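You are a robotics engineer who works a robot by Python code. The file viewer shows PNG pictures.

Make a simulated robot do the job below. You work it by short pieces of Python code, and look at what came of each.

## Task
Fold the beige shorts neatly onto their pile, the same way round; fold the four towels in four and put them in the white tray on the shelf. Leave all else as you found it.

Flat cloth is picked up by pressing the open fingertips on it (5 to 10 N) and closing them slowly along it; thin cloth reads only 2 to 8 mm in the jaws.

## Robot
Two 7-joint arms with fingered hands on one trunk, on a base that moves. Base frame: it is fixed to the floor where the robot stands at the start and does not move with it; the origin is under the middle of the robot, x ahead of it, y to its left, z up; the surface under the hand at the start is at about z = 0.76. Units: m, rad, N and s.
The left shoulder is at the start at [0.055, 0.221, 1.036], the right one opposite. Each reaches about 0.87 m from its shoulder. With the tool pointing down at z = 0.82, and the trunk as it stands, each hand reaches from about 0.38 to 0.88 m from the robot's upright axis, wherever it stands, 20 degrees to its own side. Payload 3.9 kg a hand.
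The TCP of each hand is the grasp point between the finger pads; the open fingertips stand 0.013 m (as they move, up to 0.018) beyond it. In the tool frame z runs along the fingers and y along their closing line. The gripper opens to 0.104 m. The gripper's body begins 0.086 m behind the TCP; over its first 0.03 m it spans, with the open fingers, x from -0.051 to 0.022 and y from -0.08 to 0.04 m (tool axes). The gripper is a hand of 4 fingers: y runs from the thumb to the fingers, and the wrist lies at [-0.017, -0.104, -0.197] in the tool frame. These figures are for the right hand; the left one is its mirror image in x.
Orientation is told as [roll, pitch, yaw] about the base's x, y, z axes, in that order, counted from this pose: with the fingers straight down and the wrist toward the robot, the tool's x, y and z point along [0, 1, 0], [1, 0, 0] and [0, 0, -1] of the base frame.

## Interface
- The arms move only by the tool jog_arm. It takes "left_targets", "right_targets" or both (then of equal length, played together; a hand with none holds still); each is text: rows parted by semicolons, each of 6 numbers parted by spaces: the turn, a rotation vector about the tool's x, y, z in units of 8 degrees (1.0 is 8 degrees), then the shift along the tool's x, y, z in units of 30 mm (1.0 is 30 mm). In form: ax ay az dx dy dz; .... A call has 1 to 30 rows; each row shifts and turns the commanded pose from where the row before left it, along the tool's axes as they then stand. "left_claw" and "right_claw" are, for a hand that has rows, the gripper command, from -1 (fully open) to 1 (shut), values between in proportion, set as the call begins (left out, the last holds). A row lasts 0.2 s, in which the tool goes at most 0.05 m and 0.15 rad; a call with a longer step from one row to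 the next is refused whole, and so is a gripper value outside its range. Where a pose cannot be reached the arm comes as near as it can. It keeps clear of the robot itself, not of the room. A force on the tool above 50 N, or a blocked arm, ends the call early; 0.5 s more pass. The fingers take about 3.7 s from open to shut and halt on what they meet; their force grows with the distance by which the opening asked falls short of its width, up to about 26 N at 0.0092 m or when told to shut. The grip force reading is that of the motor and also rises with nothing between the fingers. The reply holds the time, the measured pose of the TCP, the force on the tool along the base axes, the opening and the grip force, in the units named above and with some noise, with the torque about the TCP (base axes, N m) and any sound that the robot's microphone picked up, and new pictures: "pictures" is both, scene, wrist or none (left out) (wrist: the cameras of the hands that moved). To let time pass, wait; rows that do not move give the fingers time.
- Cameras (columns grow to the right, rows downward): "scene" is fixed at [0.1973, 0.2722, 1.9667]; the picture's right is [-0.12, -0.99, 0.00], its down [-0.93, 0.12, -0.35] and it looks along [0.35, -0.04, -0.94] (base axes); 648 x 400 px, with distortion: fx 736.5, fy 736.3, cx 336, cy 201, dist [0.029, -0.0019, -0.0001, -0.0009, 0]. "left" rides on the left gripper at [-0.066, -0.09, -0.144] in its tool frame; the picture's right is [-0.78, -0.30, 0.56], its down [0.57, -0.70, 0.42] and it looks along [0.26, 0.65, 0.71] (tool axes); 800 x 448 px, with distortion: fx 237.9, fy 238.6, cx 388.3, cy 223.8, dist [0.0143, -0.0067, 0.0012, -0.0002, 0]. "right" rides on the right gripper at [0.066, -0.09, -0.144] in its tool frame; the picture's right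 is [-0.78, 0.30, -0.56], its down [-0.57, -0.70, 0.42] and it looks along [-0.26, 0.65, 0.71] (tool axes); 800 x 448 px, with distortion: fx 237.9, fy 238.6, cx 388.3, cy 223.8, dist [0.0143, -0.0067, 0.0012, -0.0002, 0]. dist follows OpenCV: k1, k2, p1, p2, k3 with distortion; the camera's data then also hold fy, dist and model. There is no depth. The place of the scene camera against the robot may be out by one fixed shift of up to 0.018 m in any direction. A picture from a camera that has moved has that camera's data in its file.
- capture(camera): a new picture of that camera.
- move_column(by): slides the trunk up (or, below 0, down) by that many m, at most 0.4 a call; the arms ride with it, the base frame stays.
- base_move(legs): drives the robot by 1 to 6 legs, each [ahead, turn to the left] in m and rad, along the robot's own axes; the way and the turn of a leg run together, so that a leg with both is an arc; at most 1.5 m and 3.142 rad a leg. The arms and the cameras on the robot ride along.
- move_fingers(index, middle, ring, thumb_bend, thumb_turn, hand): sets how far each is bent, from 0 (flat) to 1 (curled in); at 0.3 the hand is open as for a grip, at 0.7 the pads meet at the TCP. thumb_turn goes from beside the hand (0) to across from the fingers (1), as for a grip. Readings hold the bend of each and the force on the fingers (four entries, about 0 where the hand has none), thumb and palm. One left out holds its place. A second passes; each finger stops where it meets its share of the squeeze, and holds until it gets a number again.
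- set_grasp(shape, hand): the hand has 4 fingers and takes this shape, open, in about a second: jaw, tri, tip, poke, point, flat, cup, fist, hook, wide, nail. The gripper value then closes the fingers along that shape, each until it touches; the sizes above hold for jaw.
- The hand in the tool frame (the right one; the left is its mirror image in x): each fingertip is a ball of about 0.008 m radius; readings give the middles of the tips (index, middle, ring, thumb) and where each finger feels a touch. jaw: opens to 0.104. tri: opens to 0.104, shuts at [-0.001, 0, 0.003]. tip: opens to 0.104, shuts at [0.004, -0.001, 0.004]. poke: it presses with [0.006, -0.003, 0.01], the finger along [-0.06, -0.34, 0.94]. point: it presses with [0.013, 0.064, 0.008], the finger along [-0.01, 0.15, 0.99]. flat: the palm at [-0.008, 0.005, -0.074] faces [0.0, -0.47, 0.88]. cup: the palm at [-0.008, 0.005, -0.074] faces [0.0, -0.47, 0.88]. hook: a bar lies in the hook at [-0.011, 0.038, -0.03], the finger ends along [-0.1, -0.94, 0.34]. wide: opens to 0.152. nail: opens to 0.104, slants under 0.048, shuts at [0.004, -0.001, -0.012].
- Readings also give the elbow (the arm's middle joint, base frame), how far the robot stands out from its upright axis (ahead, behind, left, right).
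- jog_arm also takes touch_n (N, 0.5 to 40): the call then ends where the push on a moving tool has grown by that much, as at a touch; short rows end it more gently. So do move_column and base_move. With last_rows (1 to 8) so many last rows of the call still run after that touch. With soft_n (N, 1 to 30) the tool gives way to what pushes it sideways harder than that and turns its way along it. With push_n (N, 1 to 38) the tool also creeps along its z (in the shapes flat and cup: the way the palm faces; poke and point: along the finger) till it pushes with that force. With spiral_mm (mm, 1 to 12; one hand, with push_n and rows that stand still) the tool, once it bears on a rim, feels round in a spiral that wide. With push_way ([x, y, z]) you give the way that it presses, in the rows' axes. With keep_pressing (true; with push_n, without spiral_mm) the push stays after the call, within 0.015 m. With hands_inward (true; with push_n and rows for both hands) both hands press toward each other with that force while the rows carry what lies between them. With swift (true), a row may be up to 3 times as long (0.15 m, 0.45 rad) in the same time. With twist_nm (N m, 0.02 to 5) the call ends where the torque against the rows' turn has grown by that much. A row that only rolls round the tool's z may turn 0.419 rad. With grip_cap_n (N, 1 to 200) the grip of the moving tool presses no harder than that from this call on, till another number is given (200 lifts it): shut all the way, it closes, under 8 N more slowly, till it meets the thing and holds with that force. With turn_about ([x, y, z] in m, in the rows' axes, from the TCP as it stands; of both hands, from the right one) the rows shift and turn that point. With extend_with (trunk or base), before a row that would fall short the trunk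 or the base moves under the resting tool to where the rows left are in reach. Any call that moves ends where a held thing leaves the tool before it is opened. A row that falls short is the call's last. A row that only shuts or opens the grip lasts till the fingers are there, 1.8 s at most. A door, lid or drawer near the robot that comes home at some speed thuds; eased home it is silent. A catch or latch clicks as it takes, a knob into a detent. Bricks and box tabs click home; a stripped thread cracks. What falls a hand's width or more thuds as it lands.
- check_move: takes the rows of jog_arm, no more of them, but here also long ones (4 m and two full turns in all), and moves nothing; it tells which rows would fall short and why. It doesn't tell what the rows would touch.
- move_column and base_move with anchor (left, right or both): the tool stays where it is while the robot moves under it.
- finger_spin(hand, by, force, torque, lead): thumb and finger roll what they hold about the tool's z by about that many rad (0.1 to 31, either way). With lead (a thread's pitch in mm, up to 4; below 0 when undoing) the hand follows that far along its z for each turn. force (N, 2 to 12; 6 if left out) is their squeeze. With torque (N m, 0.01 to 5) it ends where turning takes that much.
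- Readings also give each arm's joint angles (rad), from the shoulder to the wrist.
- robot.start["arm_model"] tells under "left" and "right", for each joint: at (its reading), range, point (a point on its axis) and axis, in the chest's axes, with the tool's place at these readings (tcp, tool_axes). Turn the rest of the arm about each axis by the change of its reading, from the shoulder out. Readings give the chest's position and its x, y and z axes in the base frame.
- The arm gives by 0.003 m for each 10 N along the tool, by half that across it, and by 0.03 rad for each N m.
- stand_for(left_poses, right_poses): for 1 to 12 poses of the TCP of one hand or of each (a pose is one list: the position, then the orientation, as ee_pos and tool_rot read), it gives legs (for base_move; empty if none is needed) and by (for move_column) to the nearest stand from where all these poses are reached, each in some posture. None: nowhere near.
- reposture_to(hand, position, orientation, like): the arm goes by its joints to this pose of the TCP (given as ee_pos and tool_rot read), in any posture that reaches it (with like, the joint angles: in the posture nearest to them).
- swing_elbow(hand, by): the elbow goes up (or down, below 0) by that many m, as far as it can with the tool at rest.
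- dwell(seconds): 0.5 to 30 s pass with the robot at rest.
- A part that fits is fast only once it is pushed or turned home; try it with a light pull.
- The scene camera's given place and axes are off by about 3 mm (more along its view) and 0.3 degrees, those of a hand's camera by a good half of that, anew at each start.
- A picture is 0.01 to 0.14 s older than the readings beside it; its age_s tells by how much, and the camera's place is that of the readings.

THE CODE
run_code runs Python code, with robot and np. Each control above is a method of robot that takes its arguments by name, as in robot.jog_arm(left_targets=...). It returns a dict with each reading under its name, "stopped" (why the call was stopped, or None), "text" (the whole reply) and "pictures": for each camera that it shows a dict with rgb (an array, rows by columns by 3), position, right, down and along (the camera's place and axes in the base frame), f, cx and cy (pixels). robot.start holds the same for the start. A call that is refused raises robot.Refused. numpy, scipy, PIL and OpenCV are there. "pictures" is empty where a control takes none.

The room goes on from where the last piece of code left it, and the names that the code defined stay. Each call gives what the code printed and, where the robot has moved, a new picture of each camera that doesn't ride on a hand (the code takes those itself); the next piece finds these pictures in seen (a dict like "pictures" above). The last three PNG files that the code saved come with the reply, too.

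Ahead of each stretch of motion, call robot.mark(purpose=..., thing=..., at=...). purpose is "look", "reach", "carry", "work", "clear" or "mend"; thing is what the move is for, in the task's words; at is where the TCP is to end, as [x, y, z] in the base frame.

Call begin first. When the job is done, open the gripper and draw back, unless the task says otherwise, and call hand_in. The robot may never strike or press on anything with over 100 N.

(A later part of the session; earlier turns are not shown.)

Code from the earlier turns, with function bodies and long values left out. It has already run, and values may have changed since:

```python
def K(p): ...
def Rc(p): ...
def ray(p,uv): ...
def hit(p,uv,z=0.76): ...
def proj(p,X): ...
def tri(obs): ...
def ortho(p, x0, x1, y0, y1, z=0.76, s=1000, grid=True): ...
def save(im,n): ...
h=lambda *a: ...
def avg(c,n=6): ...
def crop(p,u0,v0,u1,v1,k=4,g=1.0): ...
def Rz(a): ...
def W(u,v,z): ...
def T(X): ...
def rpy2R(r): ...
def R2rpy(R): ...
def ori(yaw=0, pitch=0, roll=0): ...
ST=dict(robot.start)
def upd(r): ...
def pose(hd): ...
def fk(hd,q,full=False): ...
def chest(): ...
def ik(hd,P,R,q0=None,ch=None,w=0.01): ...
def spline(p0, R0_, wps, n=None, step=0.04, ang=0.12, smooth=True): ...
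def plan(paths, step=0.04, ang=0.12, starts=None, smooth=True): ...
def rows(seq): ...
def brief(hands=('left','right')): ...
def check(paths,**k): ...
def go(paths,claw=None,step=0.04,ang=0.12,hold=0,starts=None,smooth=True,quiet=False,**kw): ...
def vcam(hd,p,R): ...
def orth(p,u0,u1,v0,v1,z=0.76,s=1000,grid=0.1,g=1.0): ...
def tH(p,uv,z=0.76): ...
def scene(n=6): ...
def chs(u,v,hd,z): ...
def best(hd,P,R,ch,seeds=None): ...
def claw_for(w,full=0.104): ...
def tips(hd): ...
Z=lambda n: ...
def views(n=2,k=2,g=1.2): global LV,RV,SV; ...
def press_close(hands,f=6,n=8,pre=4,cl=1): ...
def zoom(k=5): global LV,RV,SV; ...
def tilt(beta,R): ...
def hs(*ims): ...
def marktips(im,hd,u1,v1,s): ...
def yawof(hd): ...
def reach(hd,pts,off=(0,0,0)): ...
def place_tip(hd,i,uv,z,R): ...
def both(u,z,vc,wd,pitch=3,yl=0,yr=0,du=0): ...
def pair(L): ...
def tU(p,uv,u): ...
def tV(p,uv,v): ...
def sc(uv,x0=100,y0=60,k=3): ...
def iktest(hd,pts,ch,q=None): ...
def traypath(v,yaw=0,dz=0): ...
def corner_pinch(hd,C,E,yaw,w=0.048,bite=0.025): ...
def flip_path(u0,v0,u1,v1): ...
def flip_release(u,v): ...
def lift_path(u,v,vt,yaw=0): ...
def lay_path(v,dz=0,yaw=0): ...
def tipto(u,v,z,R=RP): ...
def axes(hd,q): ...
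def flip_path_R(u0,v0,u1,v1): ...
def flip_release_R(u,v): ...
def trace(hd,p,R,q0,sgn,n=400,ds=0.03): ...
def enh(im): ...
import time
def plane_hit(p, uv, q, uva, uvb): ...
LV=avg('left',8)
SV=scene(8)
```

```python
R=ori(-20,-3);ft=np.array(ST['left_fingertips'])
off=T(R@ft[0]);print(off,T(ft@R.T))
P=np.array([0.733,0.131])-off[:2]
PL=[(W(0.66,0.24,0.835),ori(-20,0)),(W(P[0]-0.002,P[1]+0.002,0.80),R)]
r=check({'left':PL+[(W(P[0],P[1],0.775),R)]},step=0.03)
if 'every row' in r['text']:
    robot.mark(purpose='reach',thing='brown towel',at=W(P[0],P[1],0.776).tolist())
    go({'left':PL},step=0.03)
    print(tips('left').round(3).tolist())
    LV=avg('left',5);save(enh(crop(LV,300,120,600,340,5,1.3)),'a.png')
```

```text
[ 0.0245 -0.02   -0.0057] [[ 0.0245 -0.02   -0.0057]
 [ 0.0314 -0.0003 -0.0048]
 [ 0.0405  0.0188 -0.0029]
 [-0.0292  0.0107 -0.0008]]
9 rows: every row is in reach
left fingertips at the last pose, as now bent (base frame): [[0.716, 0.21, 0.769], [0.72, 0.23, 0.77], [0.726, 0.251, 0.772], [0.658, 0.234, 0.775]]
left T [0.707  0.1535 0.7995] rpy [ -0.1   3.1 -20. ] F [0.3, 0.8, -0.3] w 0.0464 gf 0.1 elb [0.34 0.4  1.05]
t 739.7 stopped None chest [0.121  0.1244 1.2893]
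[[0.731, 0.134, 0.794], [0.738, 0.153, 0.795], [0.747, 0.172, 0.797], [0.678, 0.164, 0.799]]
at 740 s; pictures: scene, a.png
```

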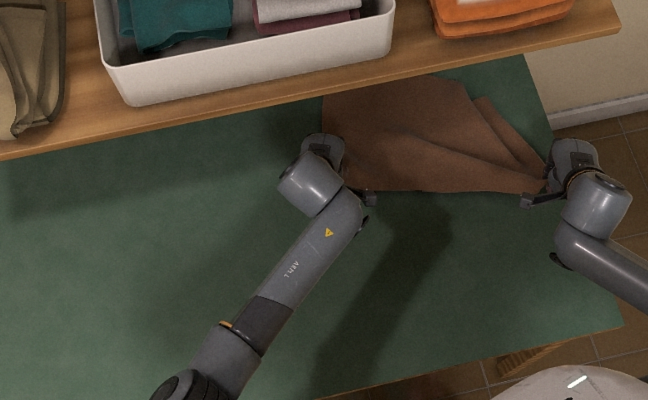

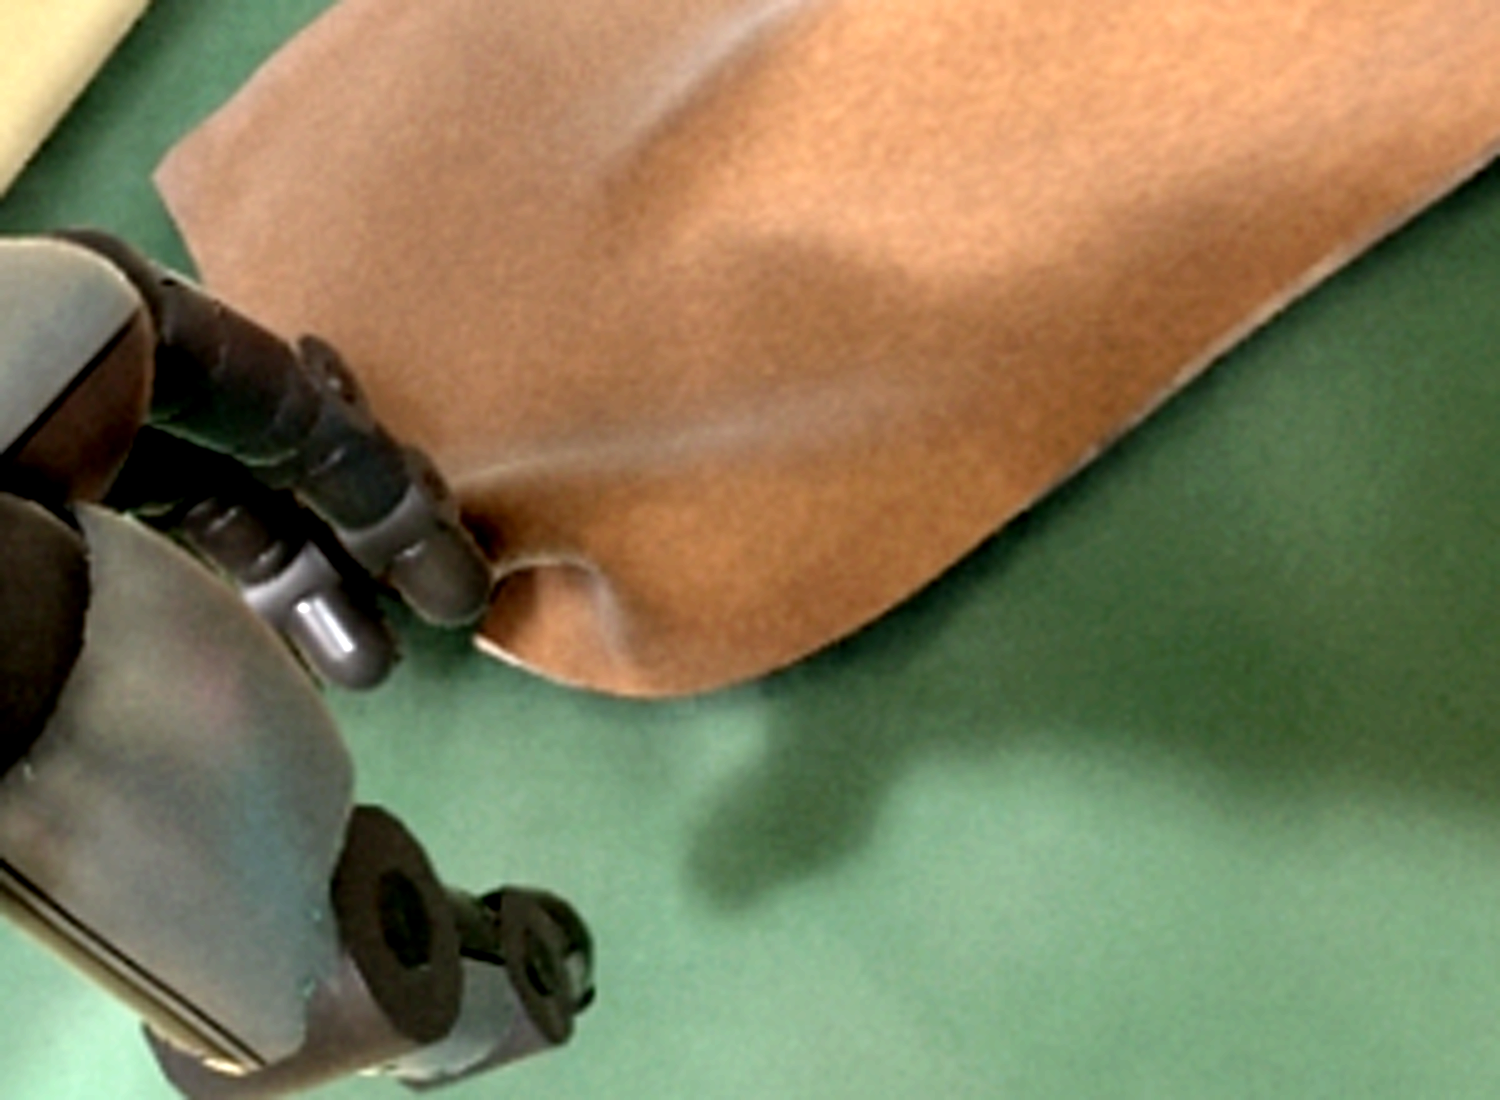

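```python
for uv in [(477,642),(560,620),(650,697),(545,565)]: print(tH(LV,sc(uv,300,120,5),0.763))
c=tH(LV,sc((555,625),300,120,5),0.763)
P=c[:2]-off[:2];print(P)
robot.mark(purpose='work',thing='brown towel',at=W(P[0]-0.068,P[1]+0.03,0.775).tolist())
go({'left':[(W(P[0],P[1],0.778),R)]},step=0.012,quiet=True)
upd(robot.jog_arm(left_targets=Z(3),push_n=3));brief(['left']);print(tips('left').round(3).tolist())
z=T(pose('left')[0])[2]
go({'left':[(W(P[0]-0.035,P[1]+0.018,z),ori(-14,-3)),(W(P[0]-0.068,P[1]+0.027,z),ori(-10,-3))]},step=0.009,push_n=3)
print(tips('left').round(3).tolist())
views(3,2,1.3);save(enh(crop(LV,300,120,600,340,5,1.3)),'a.png')
```

```text
[0.7449 0.1434 0.763 ]
[0.733  0.1297 0.763 ]
[0.7084 0.1298 0.763 ]
[0.7435 0.1235 0.763 ]
[0.7086 0.151 ]
left T [0.709  0.151  0.7745] rpy [ -0.1   3.1 -20. ] F [0.1, 1.2, 0.2] w 0.0464 gf 0.0 elb [0.35 0.39 1.05]
t 741.4 stopped None chest [0.1213 0.124  1.2893]
[[0.733, 0.131, 0.769], [0.74, 0.151, 0.77], [0.749, 0.17, 0.772], [0.68, 0.162, 0.774]]
left T [0.6414 0.1773 0.7726] rpy [-0.1  2.5 -9.8] F [3.2, 0.7, 3.0] w 0.0455 gf 0.1 elb [0.28 0.42 1.02]
t 743.7 stopped None chest [0.1211 0.124  1.2893]
[[0.668, 0.163, 0.767], [0.672, 0.183, 0.768], [0.678, 0.203, 0.77], [0.609, 0.183, 0.772]]
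at 744 s; pictures: scene, b.png, a.png
```

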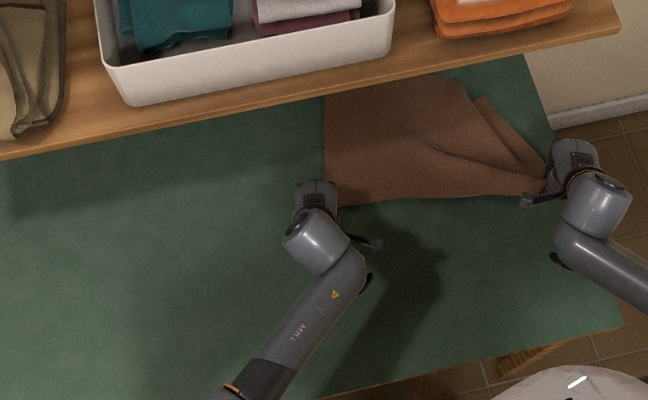

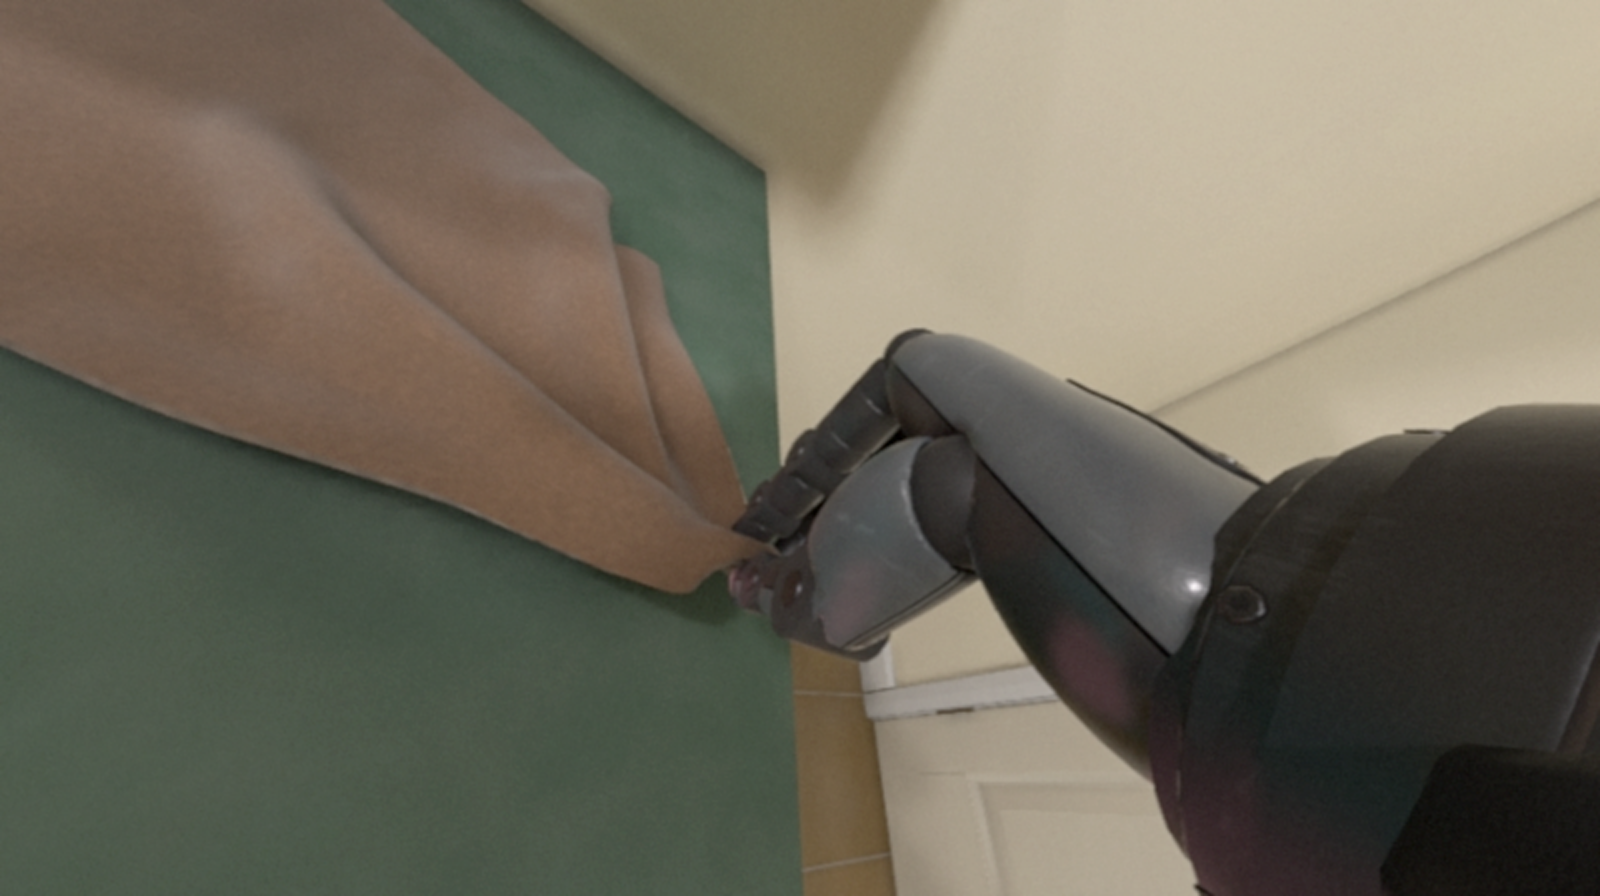

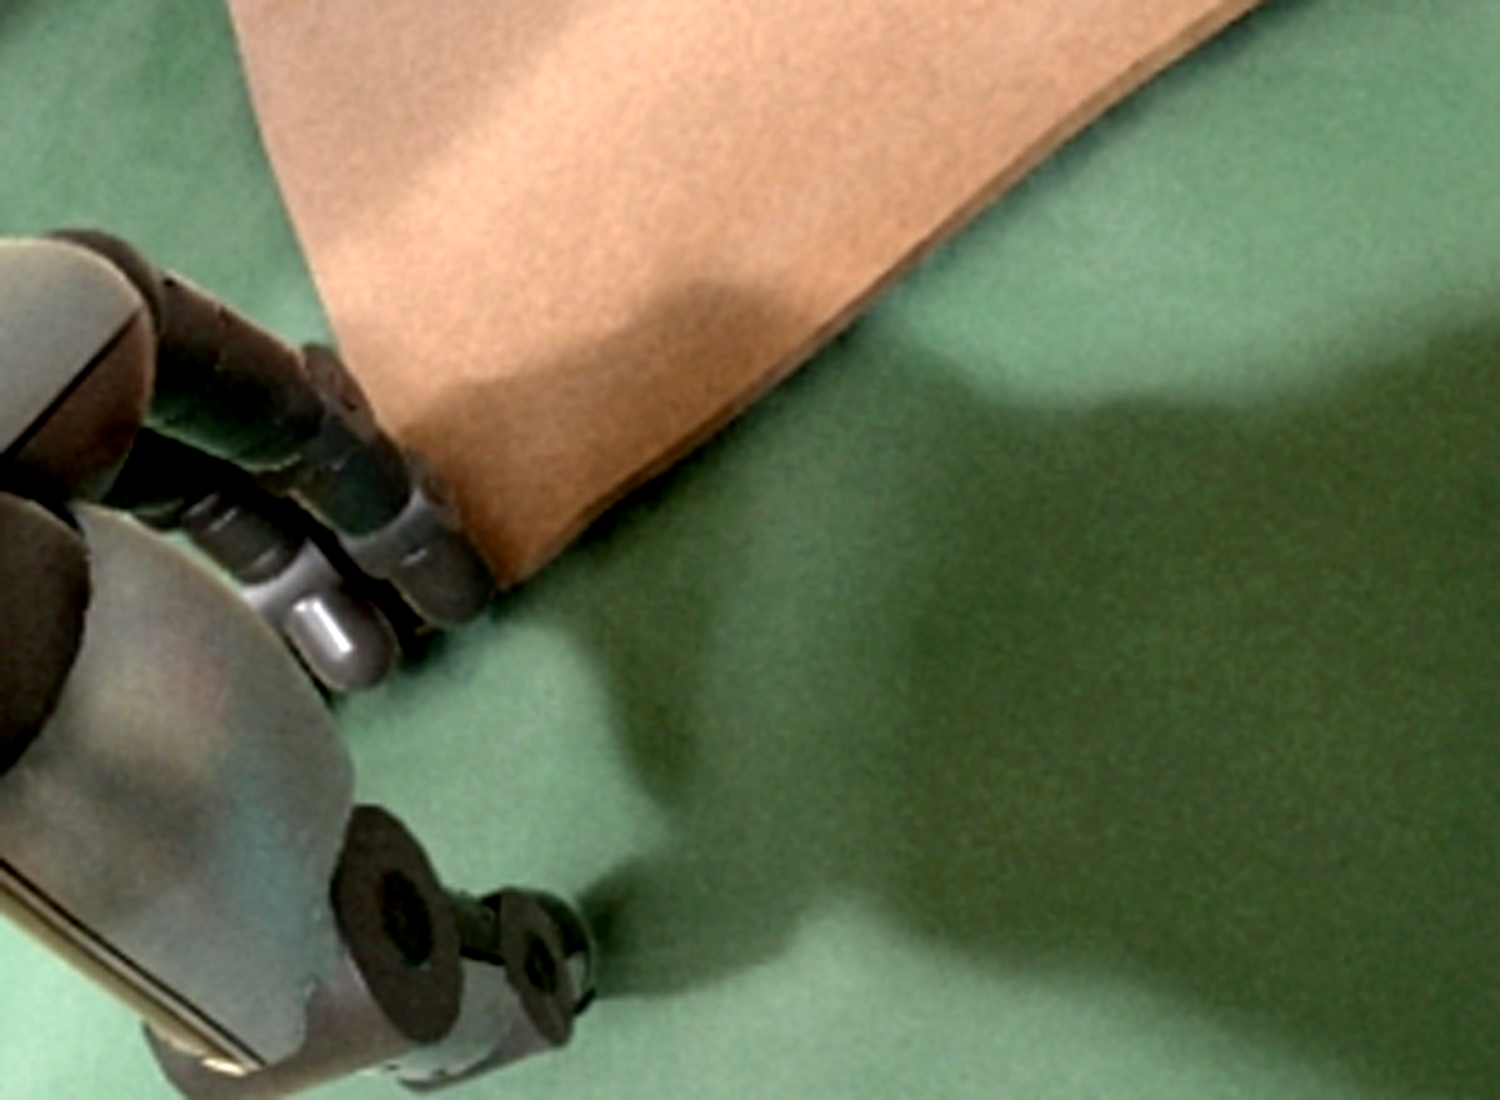

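```python
e=[tH(LV,sc(uv,300,120,5),0.762) for uv in [(420,632),(510,585),(700,440),(1000,195),(385,430),(265,150)]]
for x in e: print(x)
# corner = intersection of the near edge and the left edge
a,b,c,d=e[1][:2],e[3][:2],e[4][:2],e[5][:2]
t=np.linalg.solve(np.c_[b-a,-(d-c)],c-a);C2=np.r_[a+t[0]*(b-a),0.762];print('C2',C2)
P=corner_pinch('left',C2,e[3],-8,w=0.046,bite=0.024);print(P)
p0=T(pose('left')[0])
robot.mark(purpose='reach',thing='brown towel',at=W(P[0],P[1],0.773).tolist())
go({'left':[(W(p0[0]+0.003,p0[1]-0.001,0.788),ori(-10,-1)),(W(P[0]-0.003,P[1]+0.002,0.792),ori(-8,3))]},step=0.018)
print(tips('left').round(3).tolist())
LV=avg('left',5);save(enh(crop(LV,300,160,600,380,5,1.3)),'a.png')
```

```text
[0.6722 0.175  0.762 ]
[0.6663 0.1574 0.762 ]
[0.6613 0.1185 0.762 ]
[0.6564 0.0622 0.762 ]
[0.7143 0.1588 0.762 ]
[0.8154 0.1411 0.762 ]
C2 [0.6673 0.167  0.762 ]
[0.6881 0.1398]
left T [0.6834 0.1425 0.79  ] rpy [ 0.3 -2.8 -8.2] F [0.4, 1.1, -0.3] w 0.0464 gf 0.0 elb [0.3  0.39 1.02]
t 745.3 stopped None chest [0.1211 0.1241 1.2892]
[[0.712, 0.128, 0.788], [0.715, 0.149, 0.788], [0.719, 0.169, 0.791], [0.651, 0.148, 0.786]]
at 745 s; pictures: scene, a.png
```

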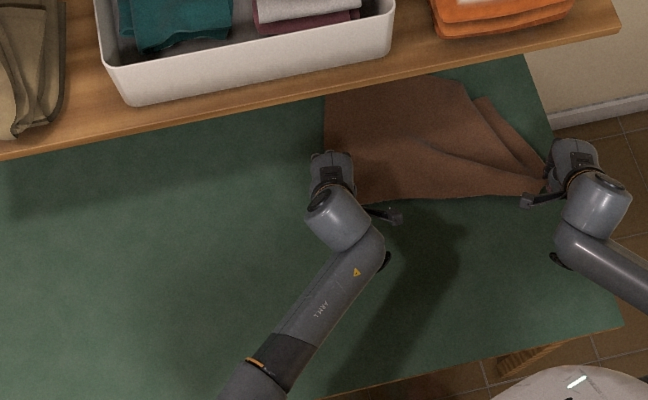

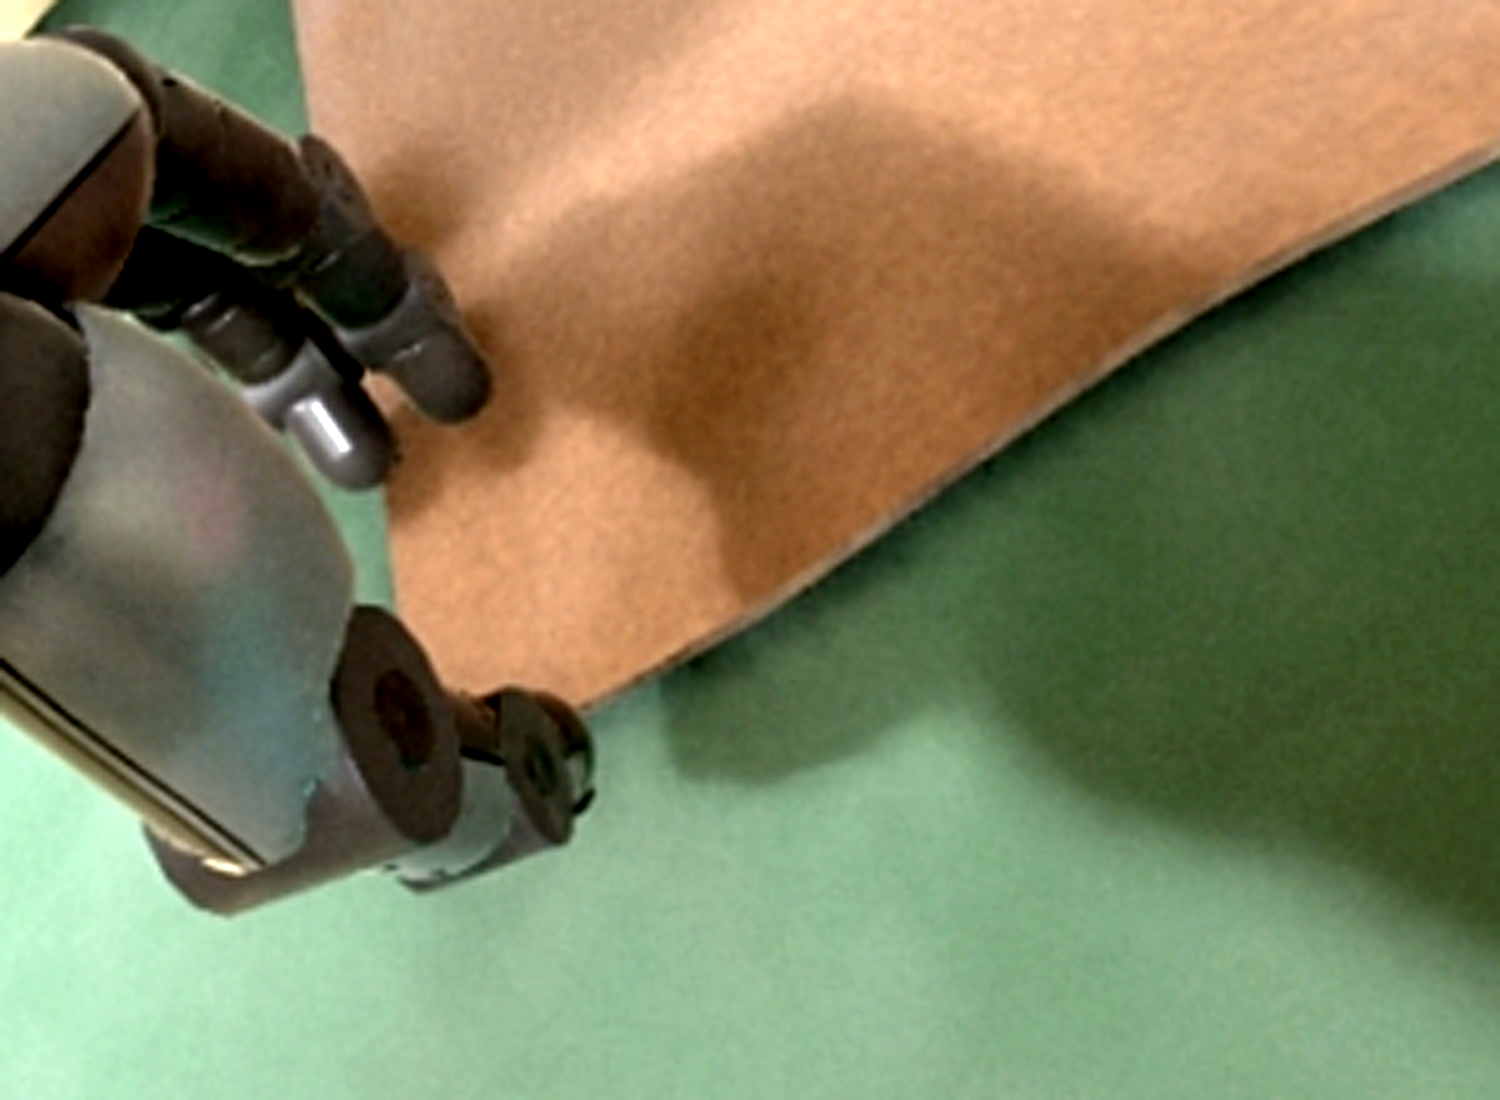

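```python
print([tH(LV,sc(uv,300,160,5),0.762) for uv in [(590,705),(900,515),(398,600),(385,490)]])
go({'left':[(W(0.687,0.141,0.778),ori(-8,3))]},step=0.012)
press_close(['left'],f=6,n=6,pre=4)
robot.mark(purpose='work',thing='brown towel',at=W(0.642,0.18,1.05).tolist())
go({'left':[(W(0.675,0.155,0.815),ori(-6,3))],'right':[(W(0.609,-0.195,0.825),ori(-19,3))]},step=0.018)
views(2,2,1.3)
```

```text
[array([0.6669, 0.145 , 0.762 ]), array([0.6591, 0.0902, 0.762 ]), array([0.7069, 0.1673, 0.762 ]), array([0.7293, 0.16  , 0.762 ])]
left T [0.6875 0.1404 0.7775] rpy [ 0.3 -2.8 -8.2] F [0.5, 1.0, -0.1] w 0.0464 gf 0.0 elb [0.3  0.38 1.02]
t 746.1 stopped None chest [0.1214 0.1239 1.2892]
left T [0.6886 0.1405 0.7708] rpy [ 0.2 -2.8 -8.3] F [-0.3, 1.6, 6.4] w 0.0458 gf 0.1 elb [0.31 0.38 1.02]
t 747.4 stopped None chest [0.1205 0.1238 1.2894]
left T [0.6889 0.1396 0.7717] rpy [ 0.1 -3.2 -7.8] F [1.1, 1.0, 6.4] w 0.0017 gf 25.8 elb [0.3  0.38 1.02]
t 751.0 stopped None chest [0.1206 0.1238 1.2893]
left [[0.695, 0.132, 0.768], [0.702, 0.149, 0.77], [0.697, 0.169, 0.773], [0.686, 0.141, 0.77]]
left T [0.674  0.1564 0.8104] rpy [ 0.  -2.9 -6. ] F [0.4, 0.3, -0.3] w 0.0014 gf 26.8 elb [0.29 0.4  1.02]
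right T [ 0.6096 -0.1954  0.8245] rpy [  0.  -3. -19.] F [1.4, -0.1, -0.1] w 0.0 gf 26.5 elb [ 0.19 -0.31  1.09]
t 752.1 stopped None chest [0.1212 0.1237 1.2893]
at 752 s; pictures: scene, a.png, b.png
```

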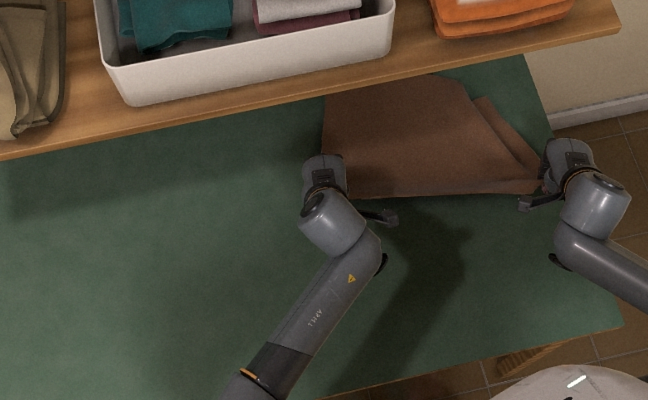

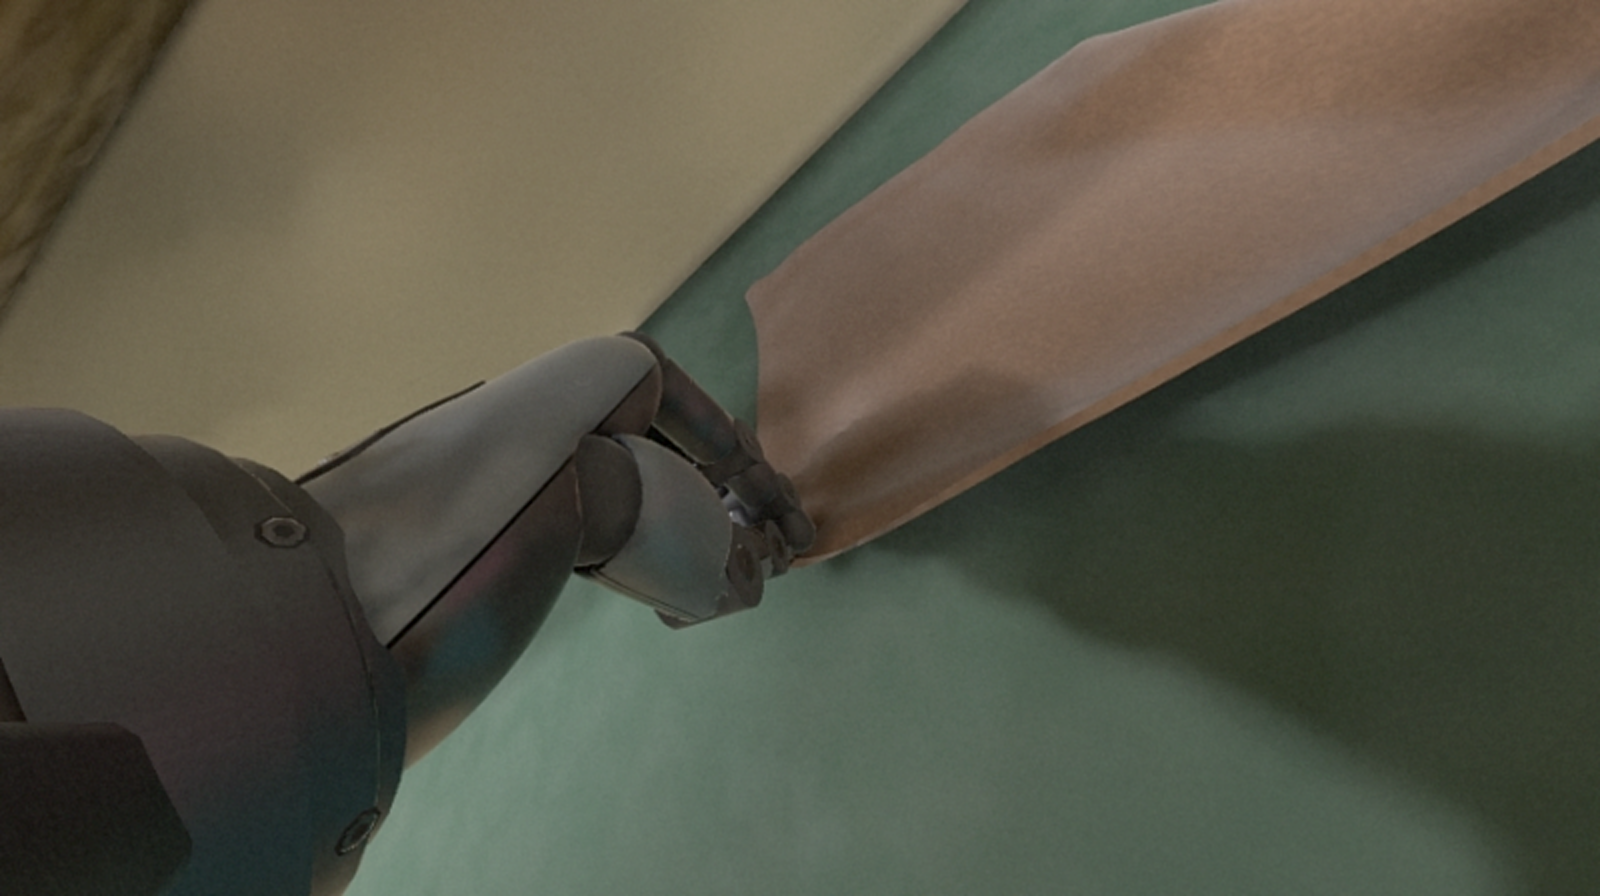

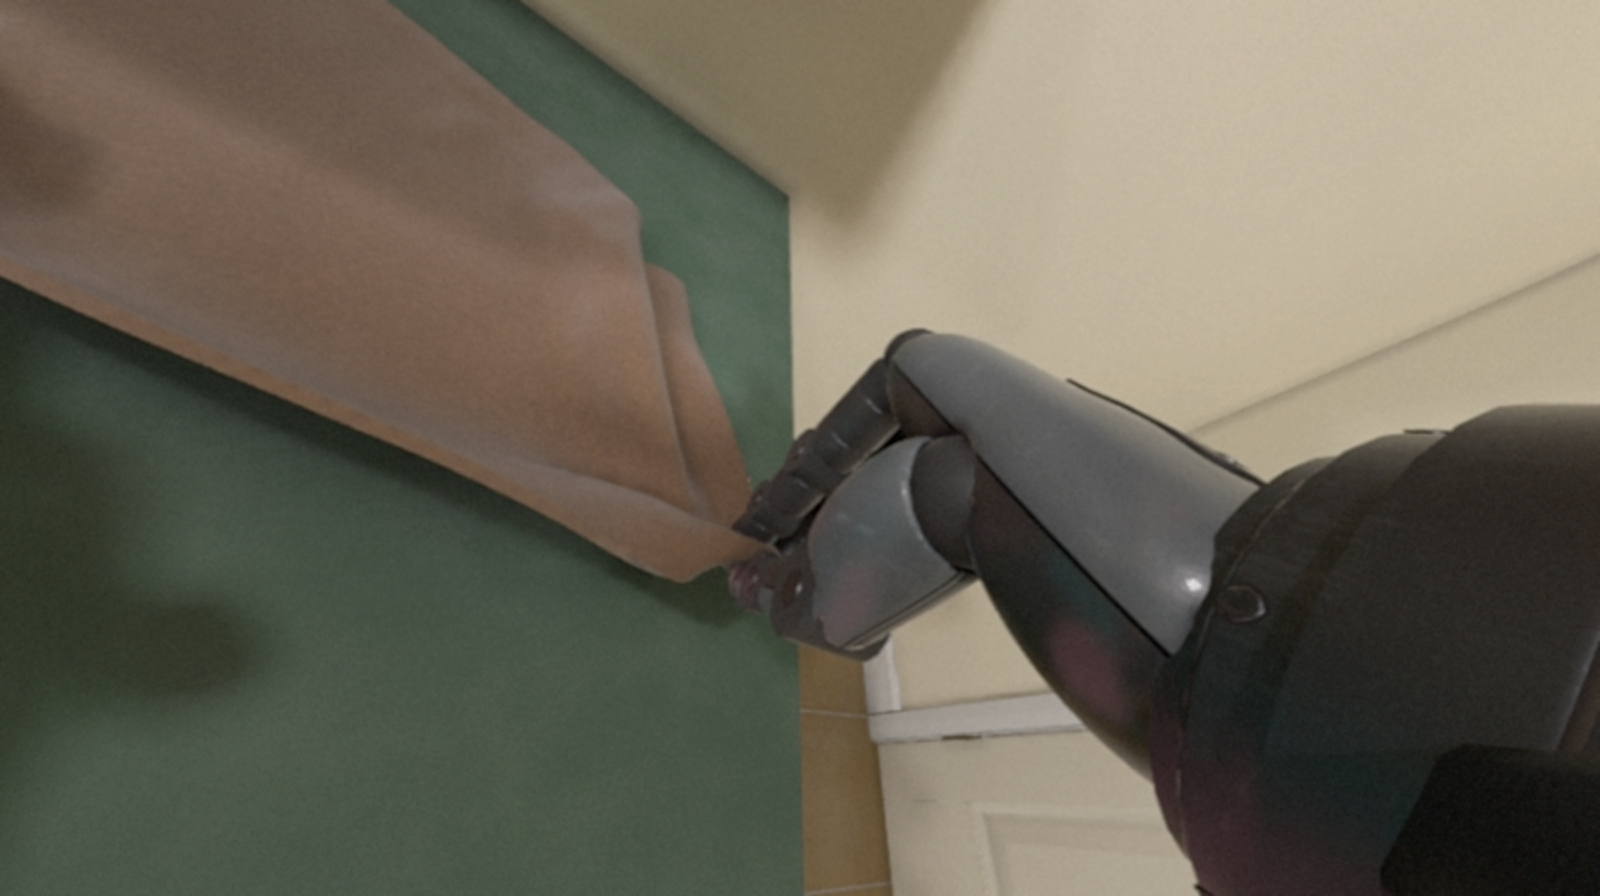

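```python
LV=avg('left',8);save(enh(crop(LV,340,210,460,320,10,1.6)),'a.png')
SV=scene(6);save(enh(crop(SV,280,60,600,250,4,1.3)),'c.png')
print(tips('left').round(3).tolist());print({k:ST[k] for k in ST if 'left' in k and ('touch' in k or 'finger' in k)})
LF=[both(0.625,0.87,0.03,0.358,3,-2,-14,0.022),both(0.605,0.95,0.095,0.36,6,3,-11,0.012),both(0.61,1.02,0.15,0.362,10,6,-10,0.004),both(0.635,1.06,0.18,0.364,16,8,-10,0)]
r=check(pair(LF),step=0.025)
```

```text
[[0.674, 0.15, 0.808], [0.688, 0.166, 0.808], [0.679, 0.187, 0.811], [0.675, 0.16, 0.811]]
{'left_finger forces': [0.1, 0.0, 0.0, 0.0, 0.0, 0.0], 'left_fingertips': [[-0.0068, 0.0006, 0.0026], [0.0113, 0.0128, 0.0033], [0.0307, 0.0019, -0.0002], [0.0039, 0.0003, -0.0008]], 'left_touch': [None, None, None, [-0.0041, -0.0366, 0.013]]}
14 rows: every row is in reach
left fingertips at the last pose, as now bent (base frame): [[0.596, 0.422, 1.058], [0.603, 0.442, 1.061], [0.588, 0.458, 1.061], [0.592, 0.431, 1.061]]
right fingertips at the last pose, as now bent (base frame): [[0.635, 0.074, 1.057], [0.634, 0.056, 1.056], [0.63, 0.038, 1.06], [0.618, 0.067, 1.054]]
at 752 s; pictures: scene, a.png, c.png
```

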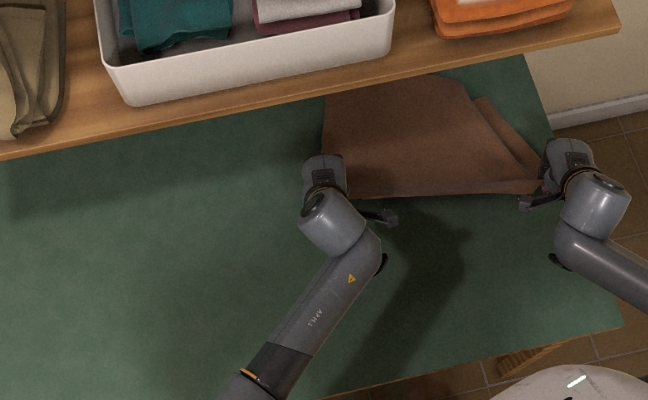

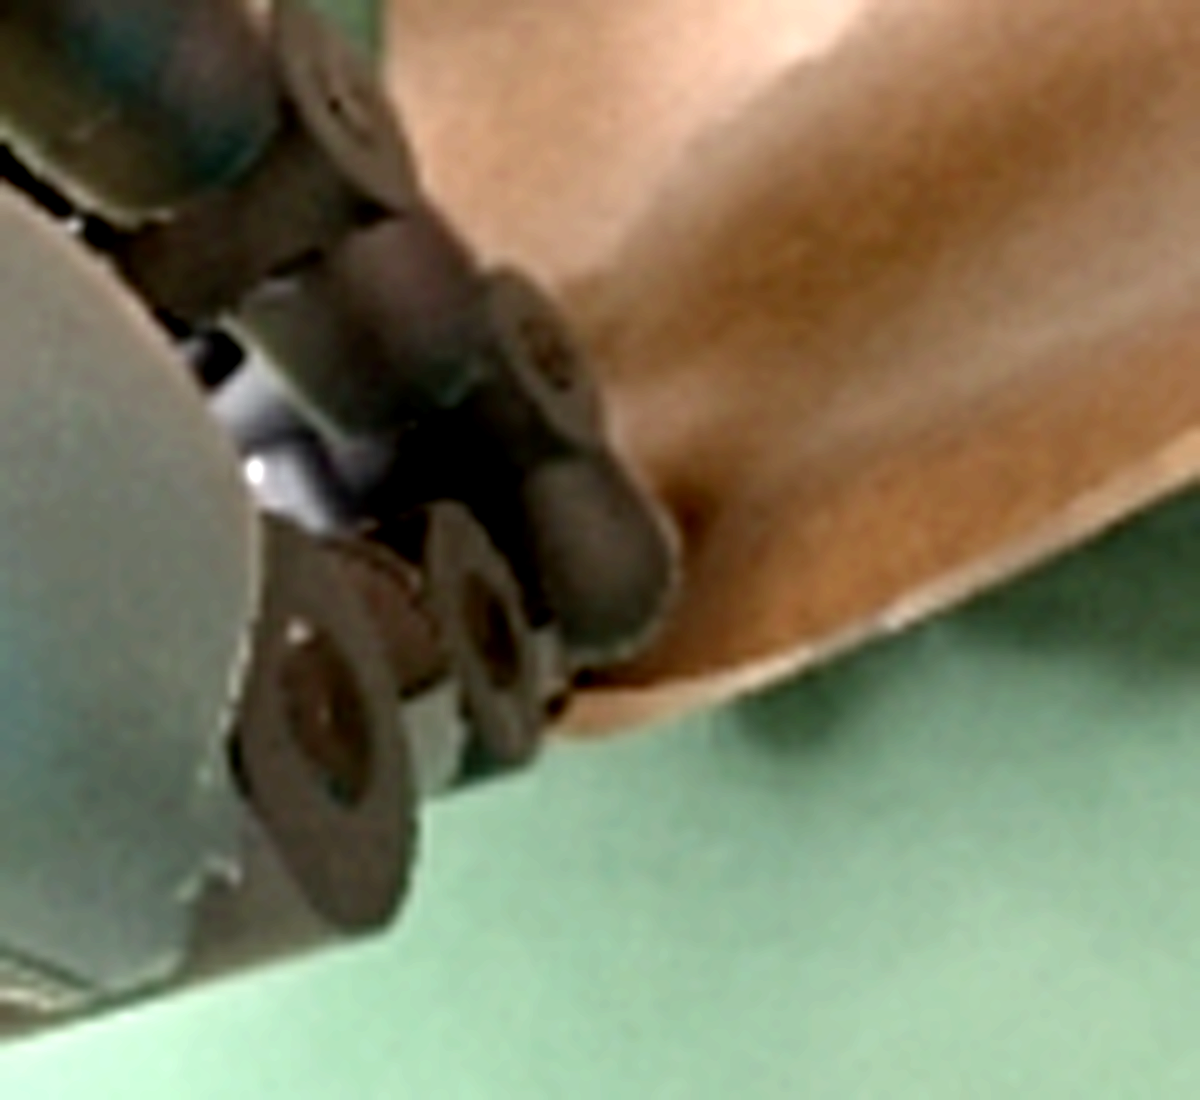

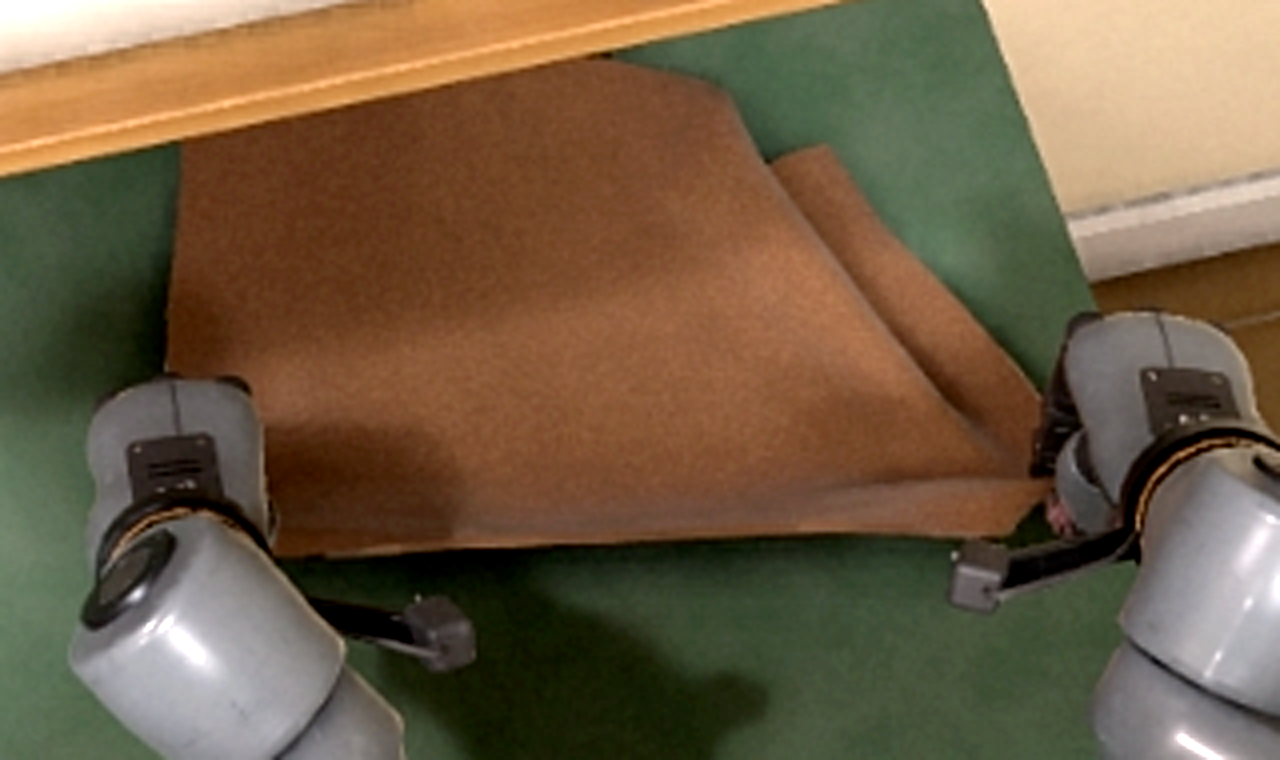

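```python
LF=[both(0.622,0.88,0.0,0.358,3,-4,-15,0.02),both(0.605,0.97,0.035,0.361,7,-2,-13,0.01),both(0.612,1.052,0.095,0.364,12,2,-11,0.003),both(0.635,1.066,0.18,0.366,16,6,-9,0)]
r=check(pair(LF),step=0.025)
if 'every row' in r['text']:
    robot.mark(purpose='work',thing='brown towel',at=W(0.635,0.18,1.066).tolist())
    go(pair(LF),step=0.025)
    time.sleep(1.5)
    views(3,2,1.3);save(enh(crop(SV,100,60,560,400,3,1.3)),'c.png')
```

```text
15 rows: every row is in reach
left fingertips at the last pose, as now bent (base frame): [[0.596, 0.423, 1.064], [0.603, 0.443, 1.067], [0.589, 0.459, 1.067], [0.592, 0.432, 1.067]]
right fingertips at the last pose, as now bent (base frame): [[0.635, 0.073, 1.063], [0.634, 0.055, 1.062], [0.63, 0.037, 1.066], [0.618, 0.066, 1.06]]
left T [0.6354 0.3625 1.0662] rpy [  0.2 -15.8   6.1] F [0.3, -0.3, -0.5] w 0.0012 gf 26.3 elb [0.22 0.49 1.04]
right T [ 0.6351 -0.0027  1.066 ] rpy [ -0.1 -15.9  -9.3] F [0.3, 0.6, -0.4] w 0.0 gf 26.4 elb [ 0.33 -0.28  1.1 ]
t 755.8 stopped None chest [0.121  0.1228 1.289 ]
at 758 s; pictures: scene, a.png, b.png, c.png
```

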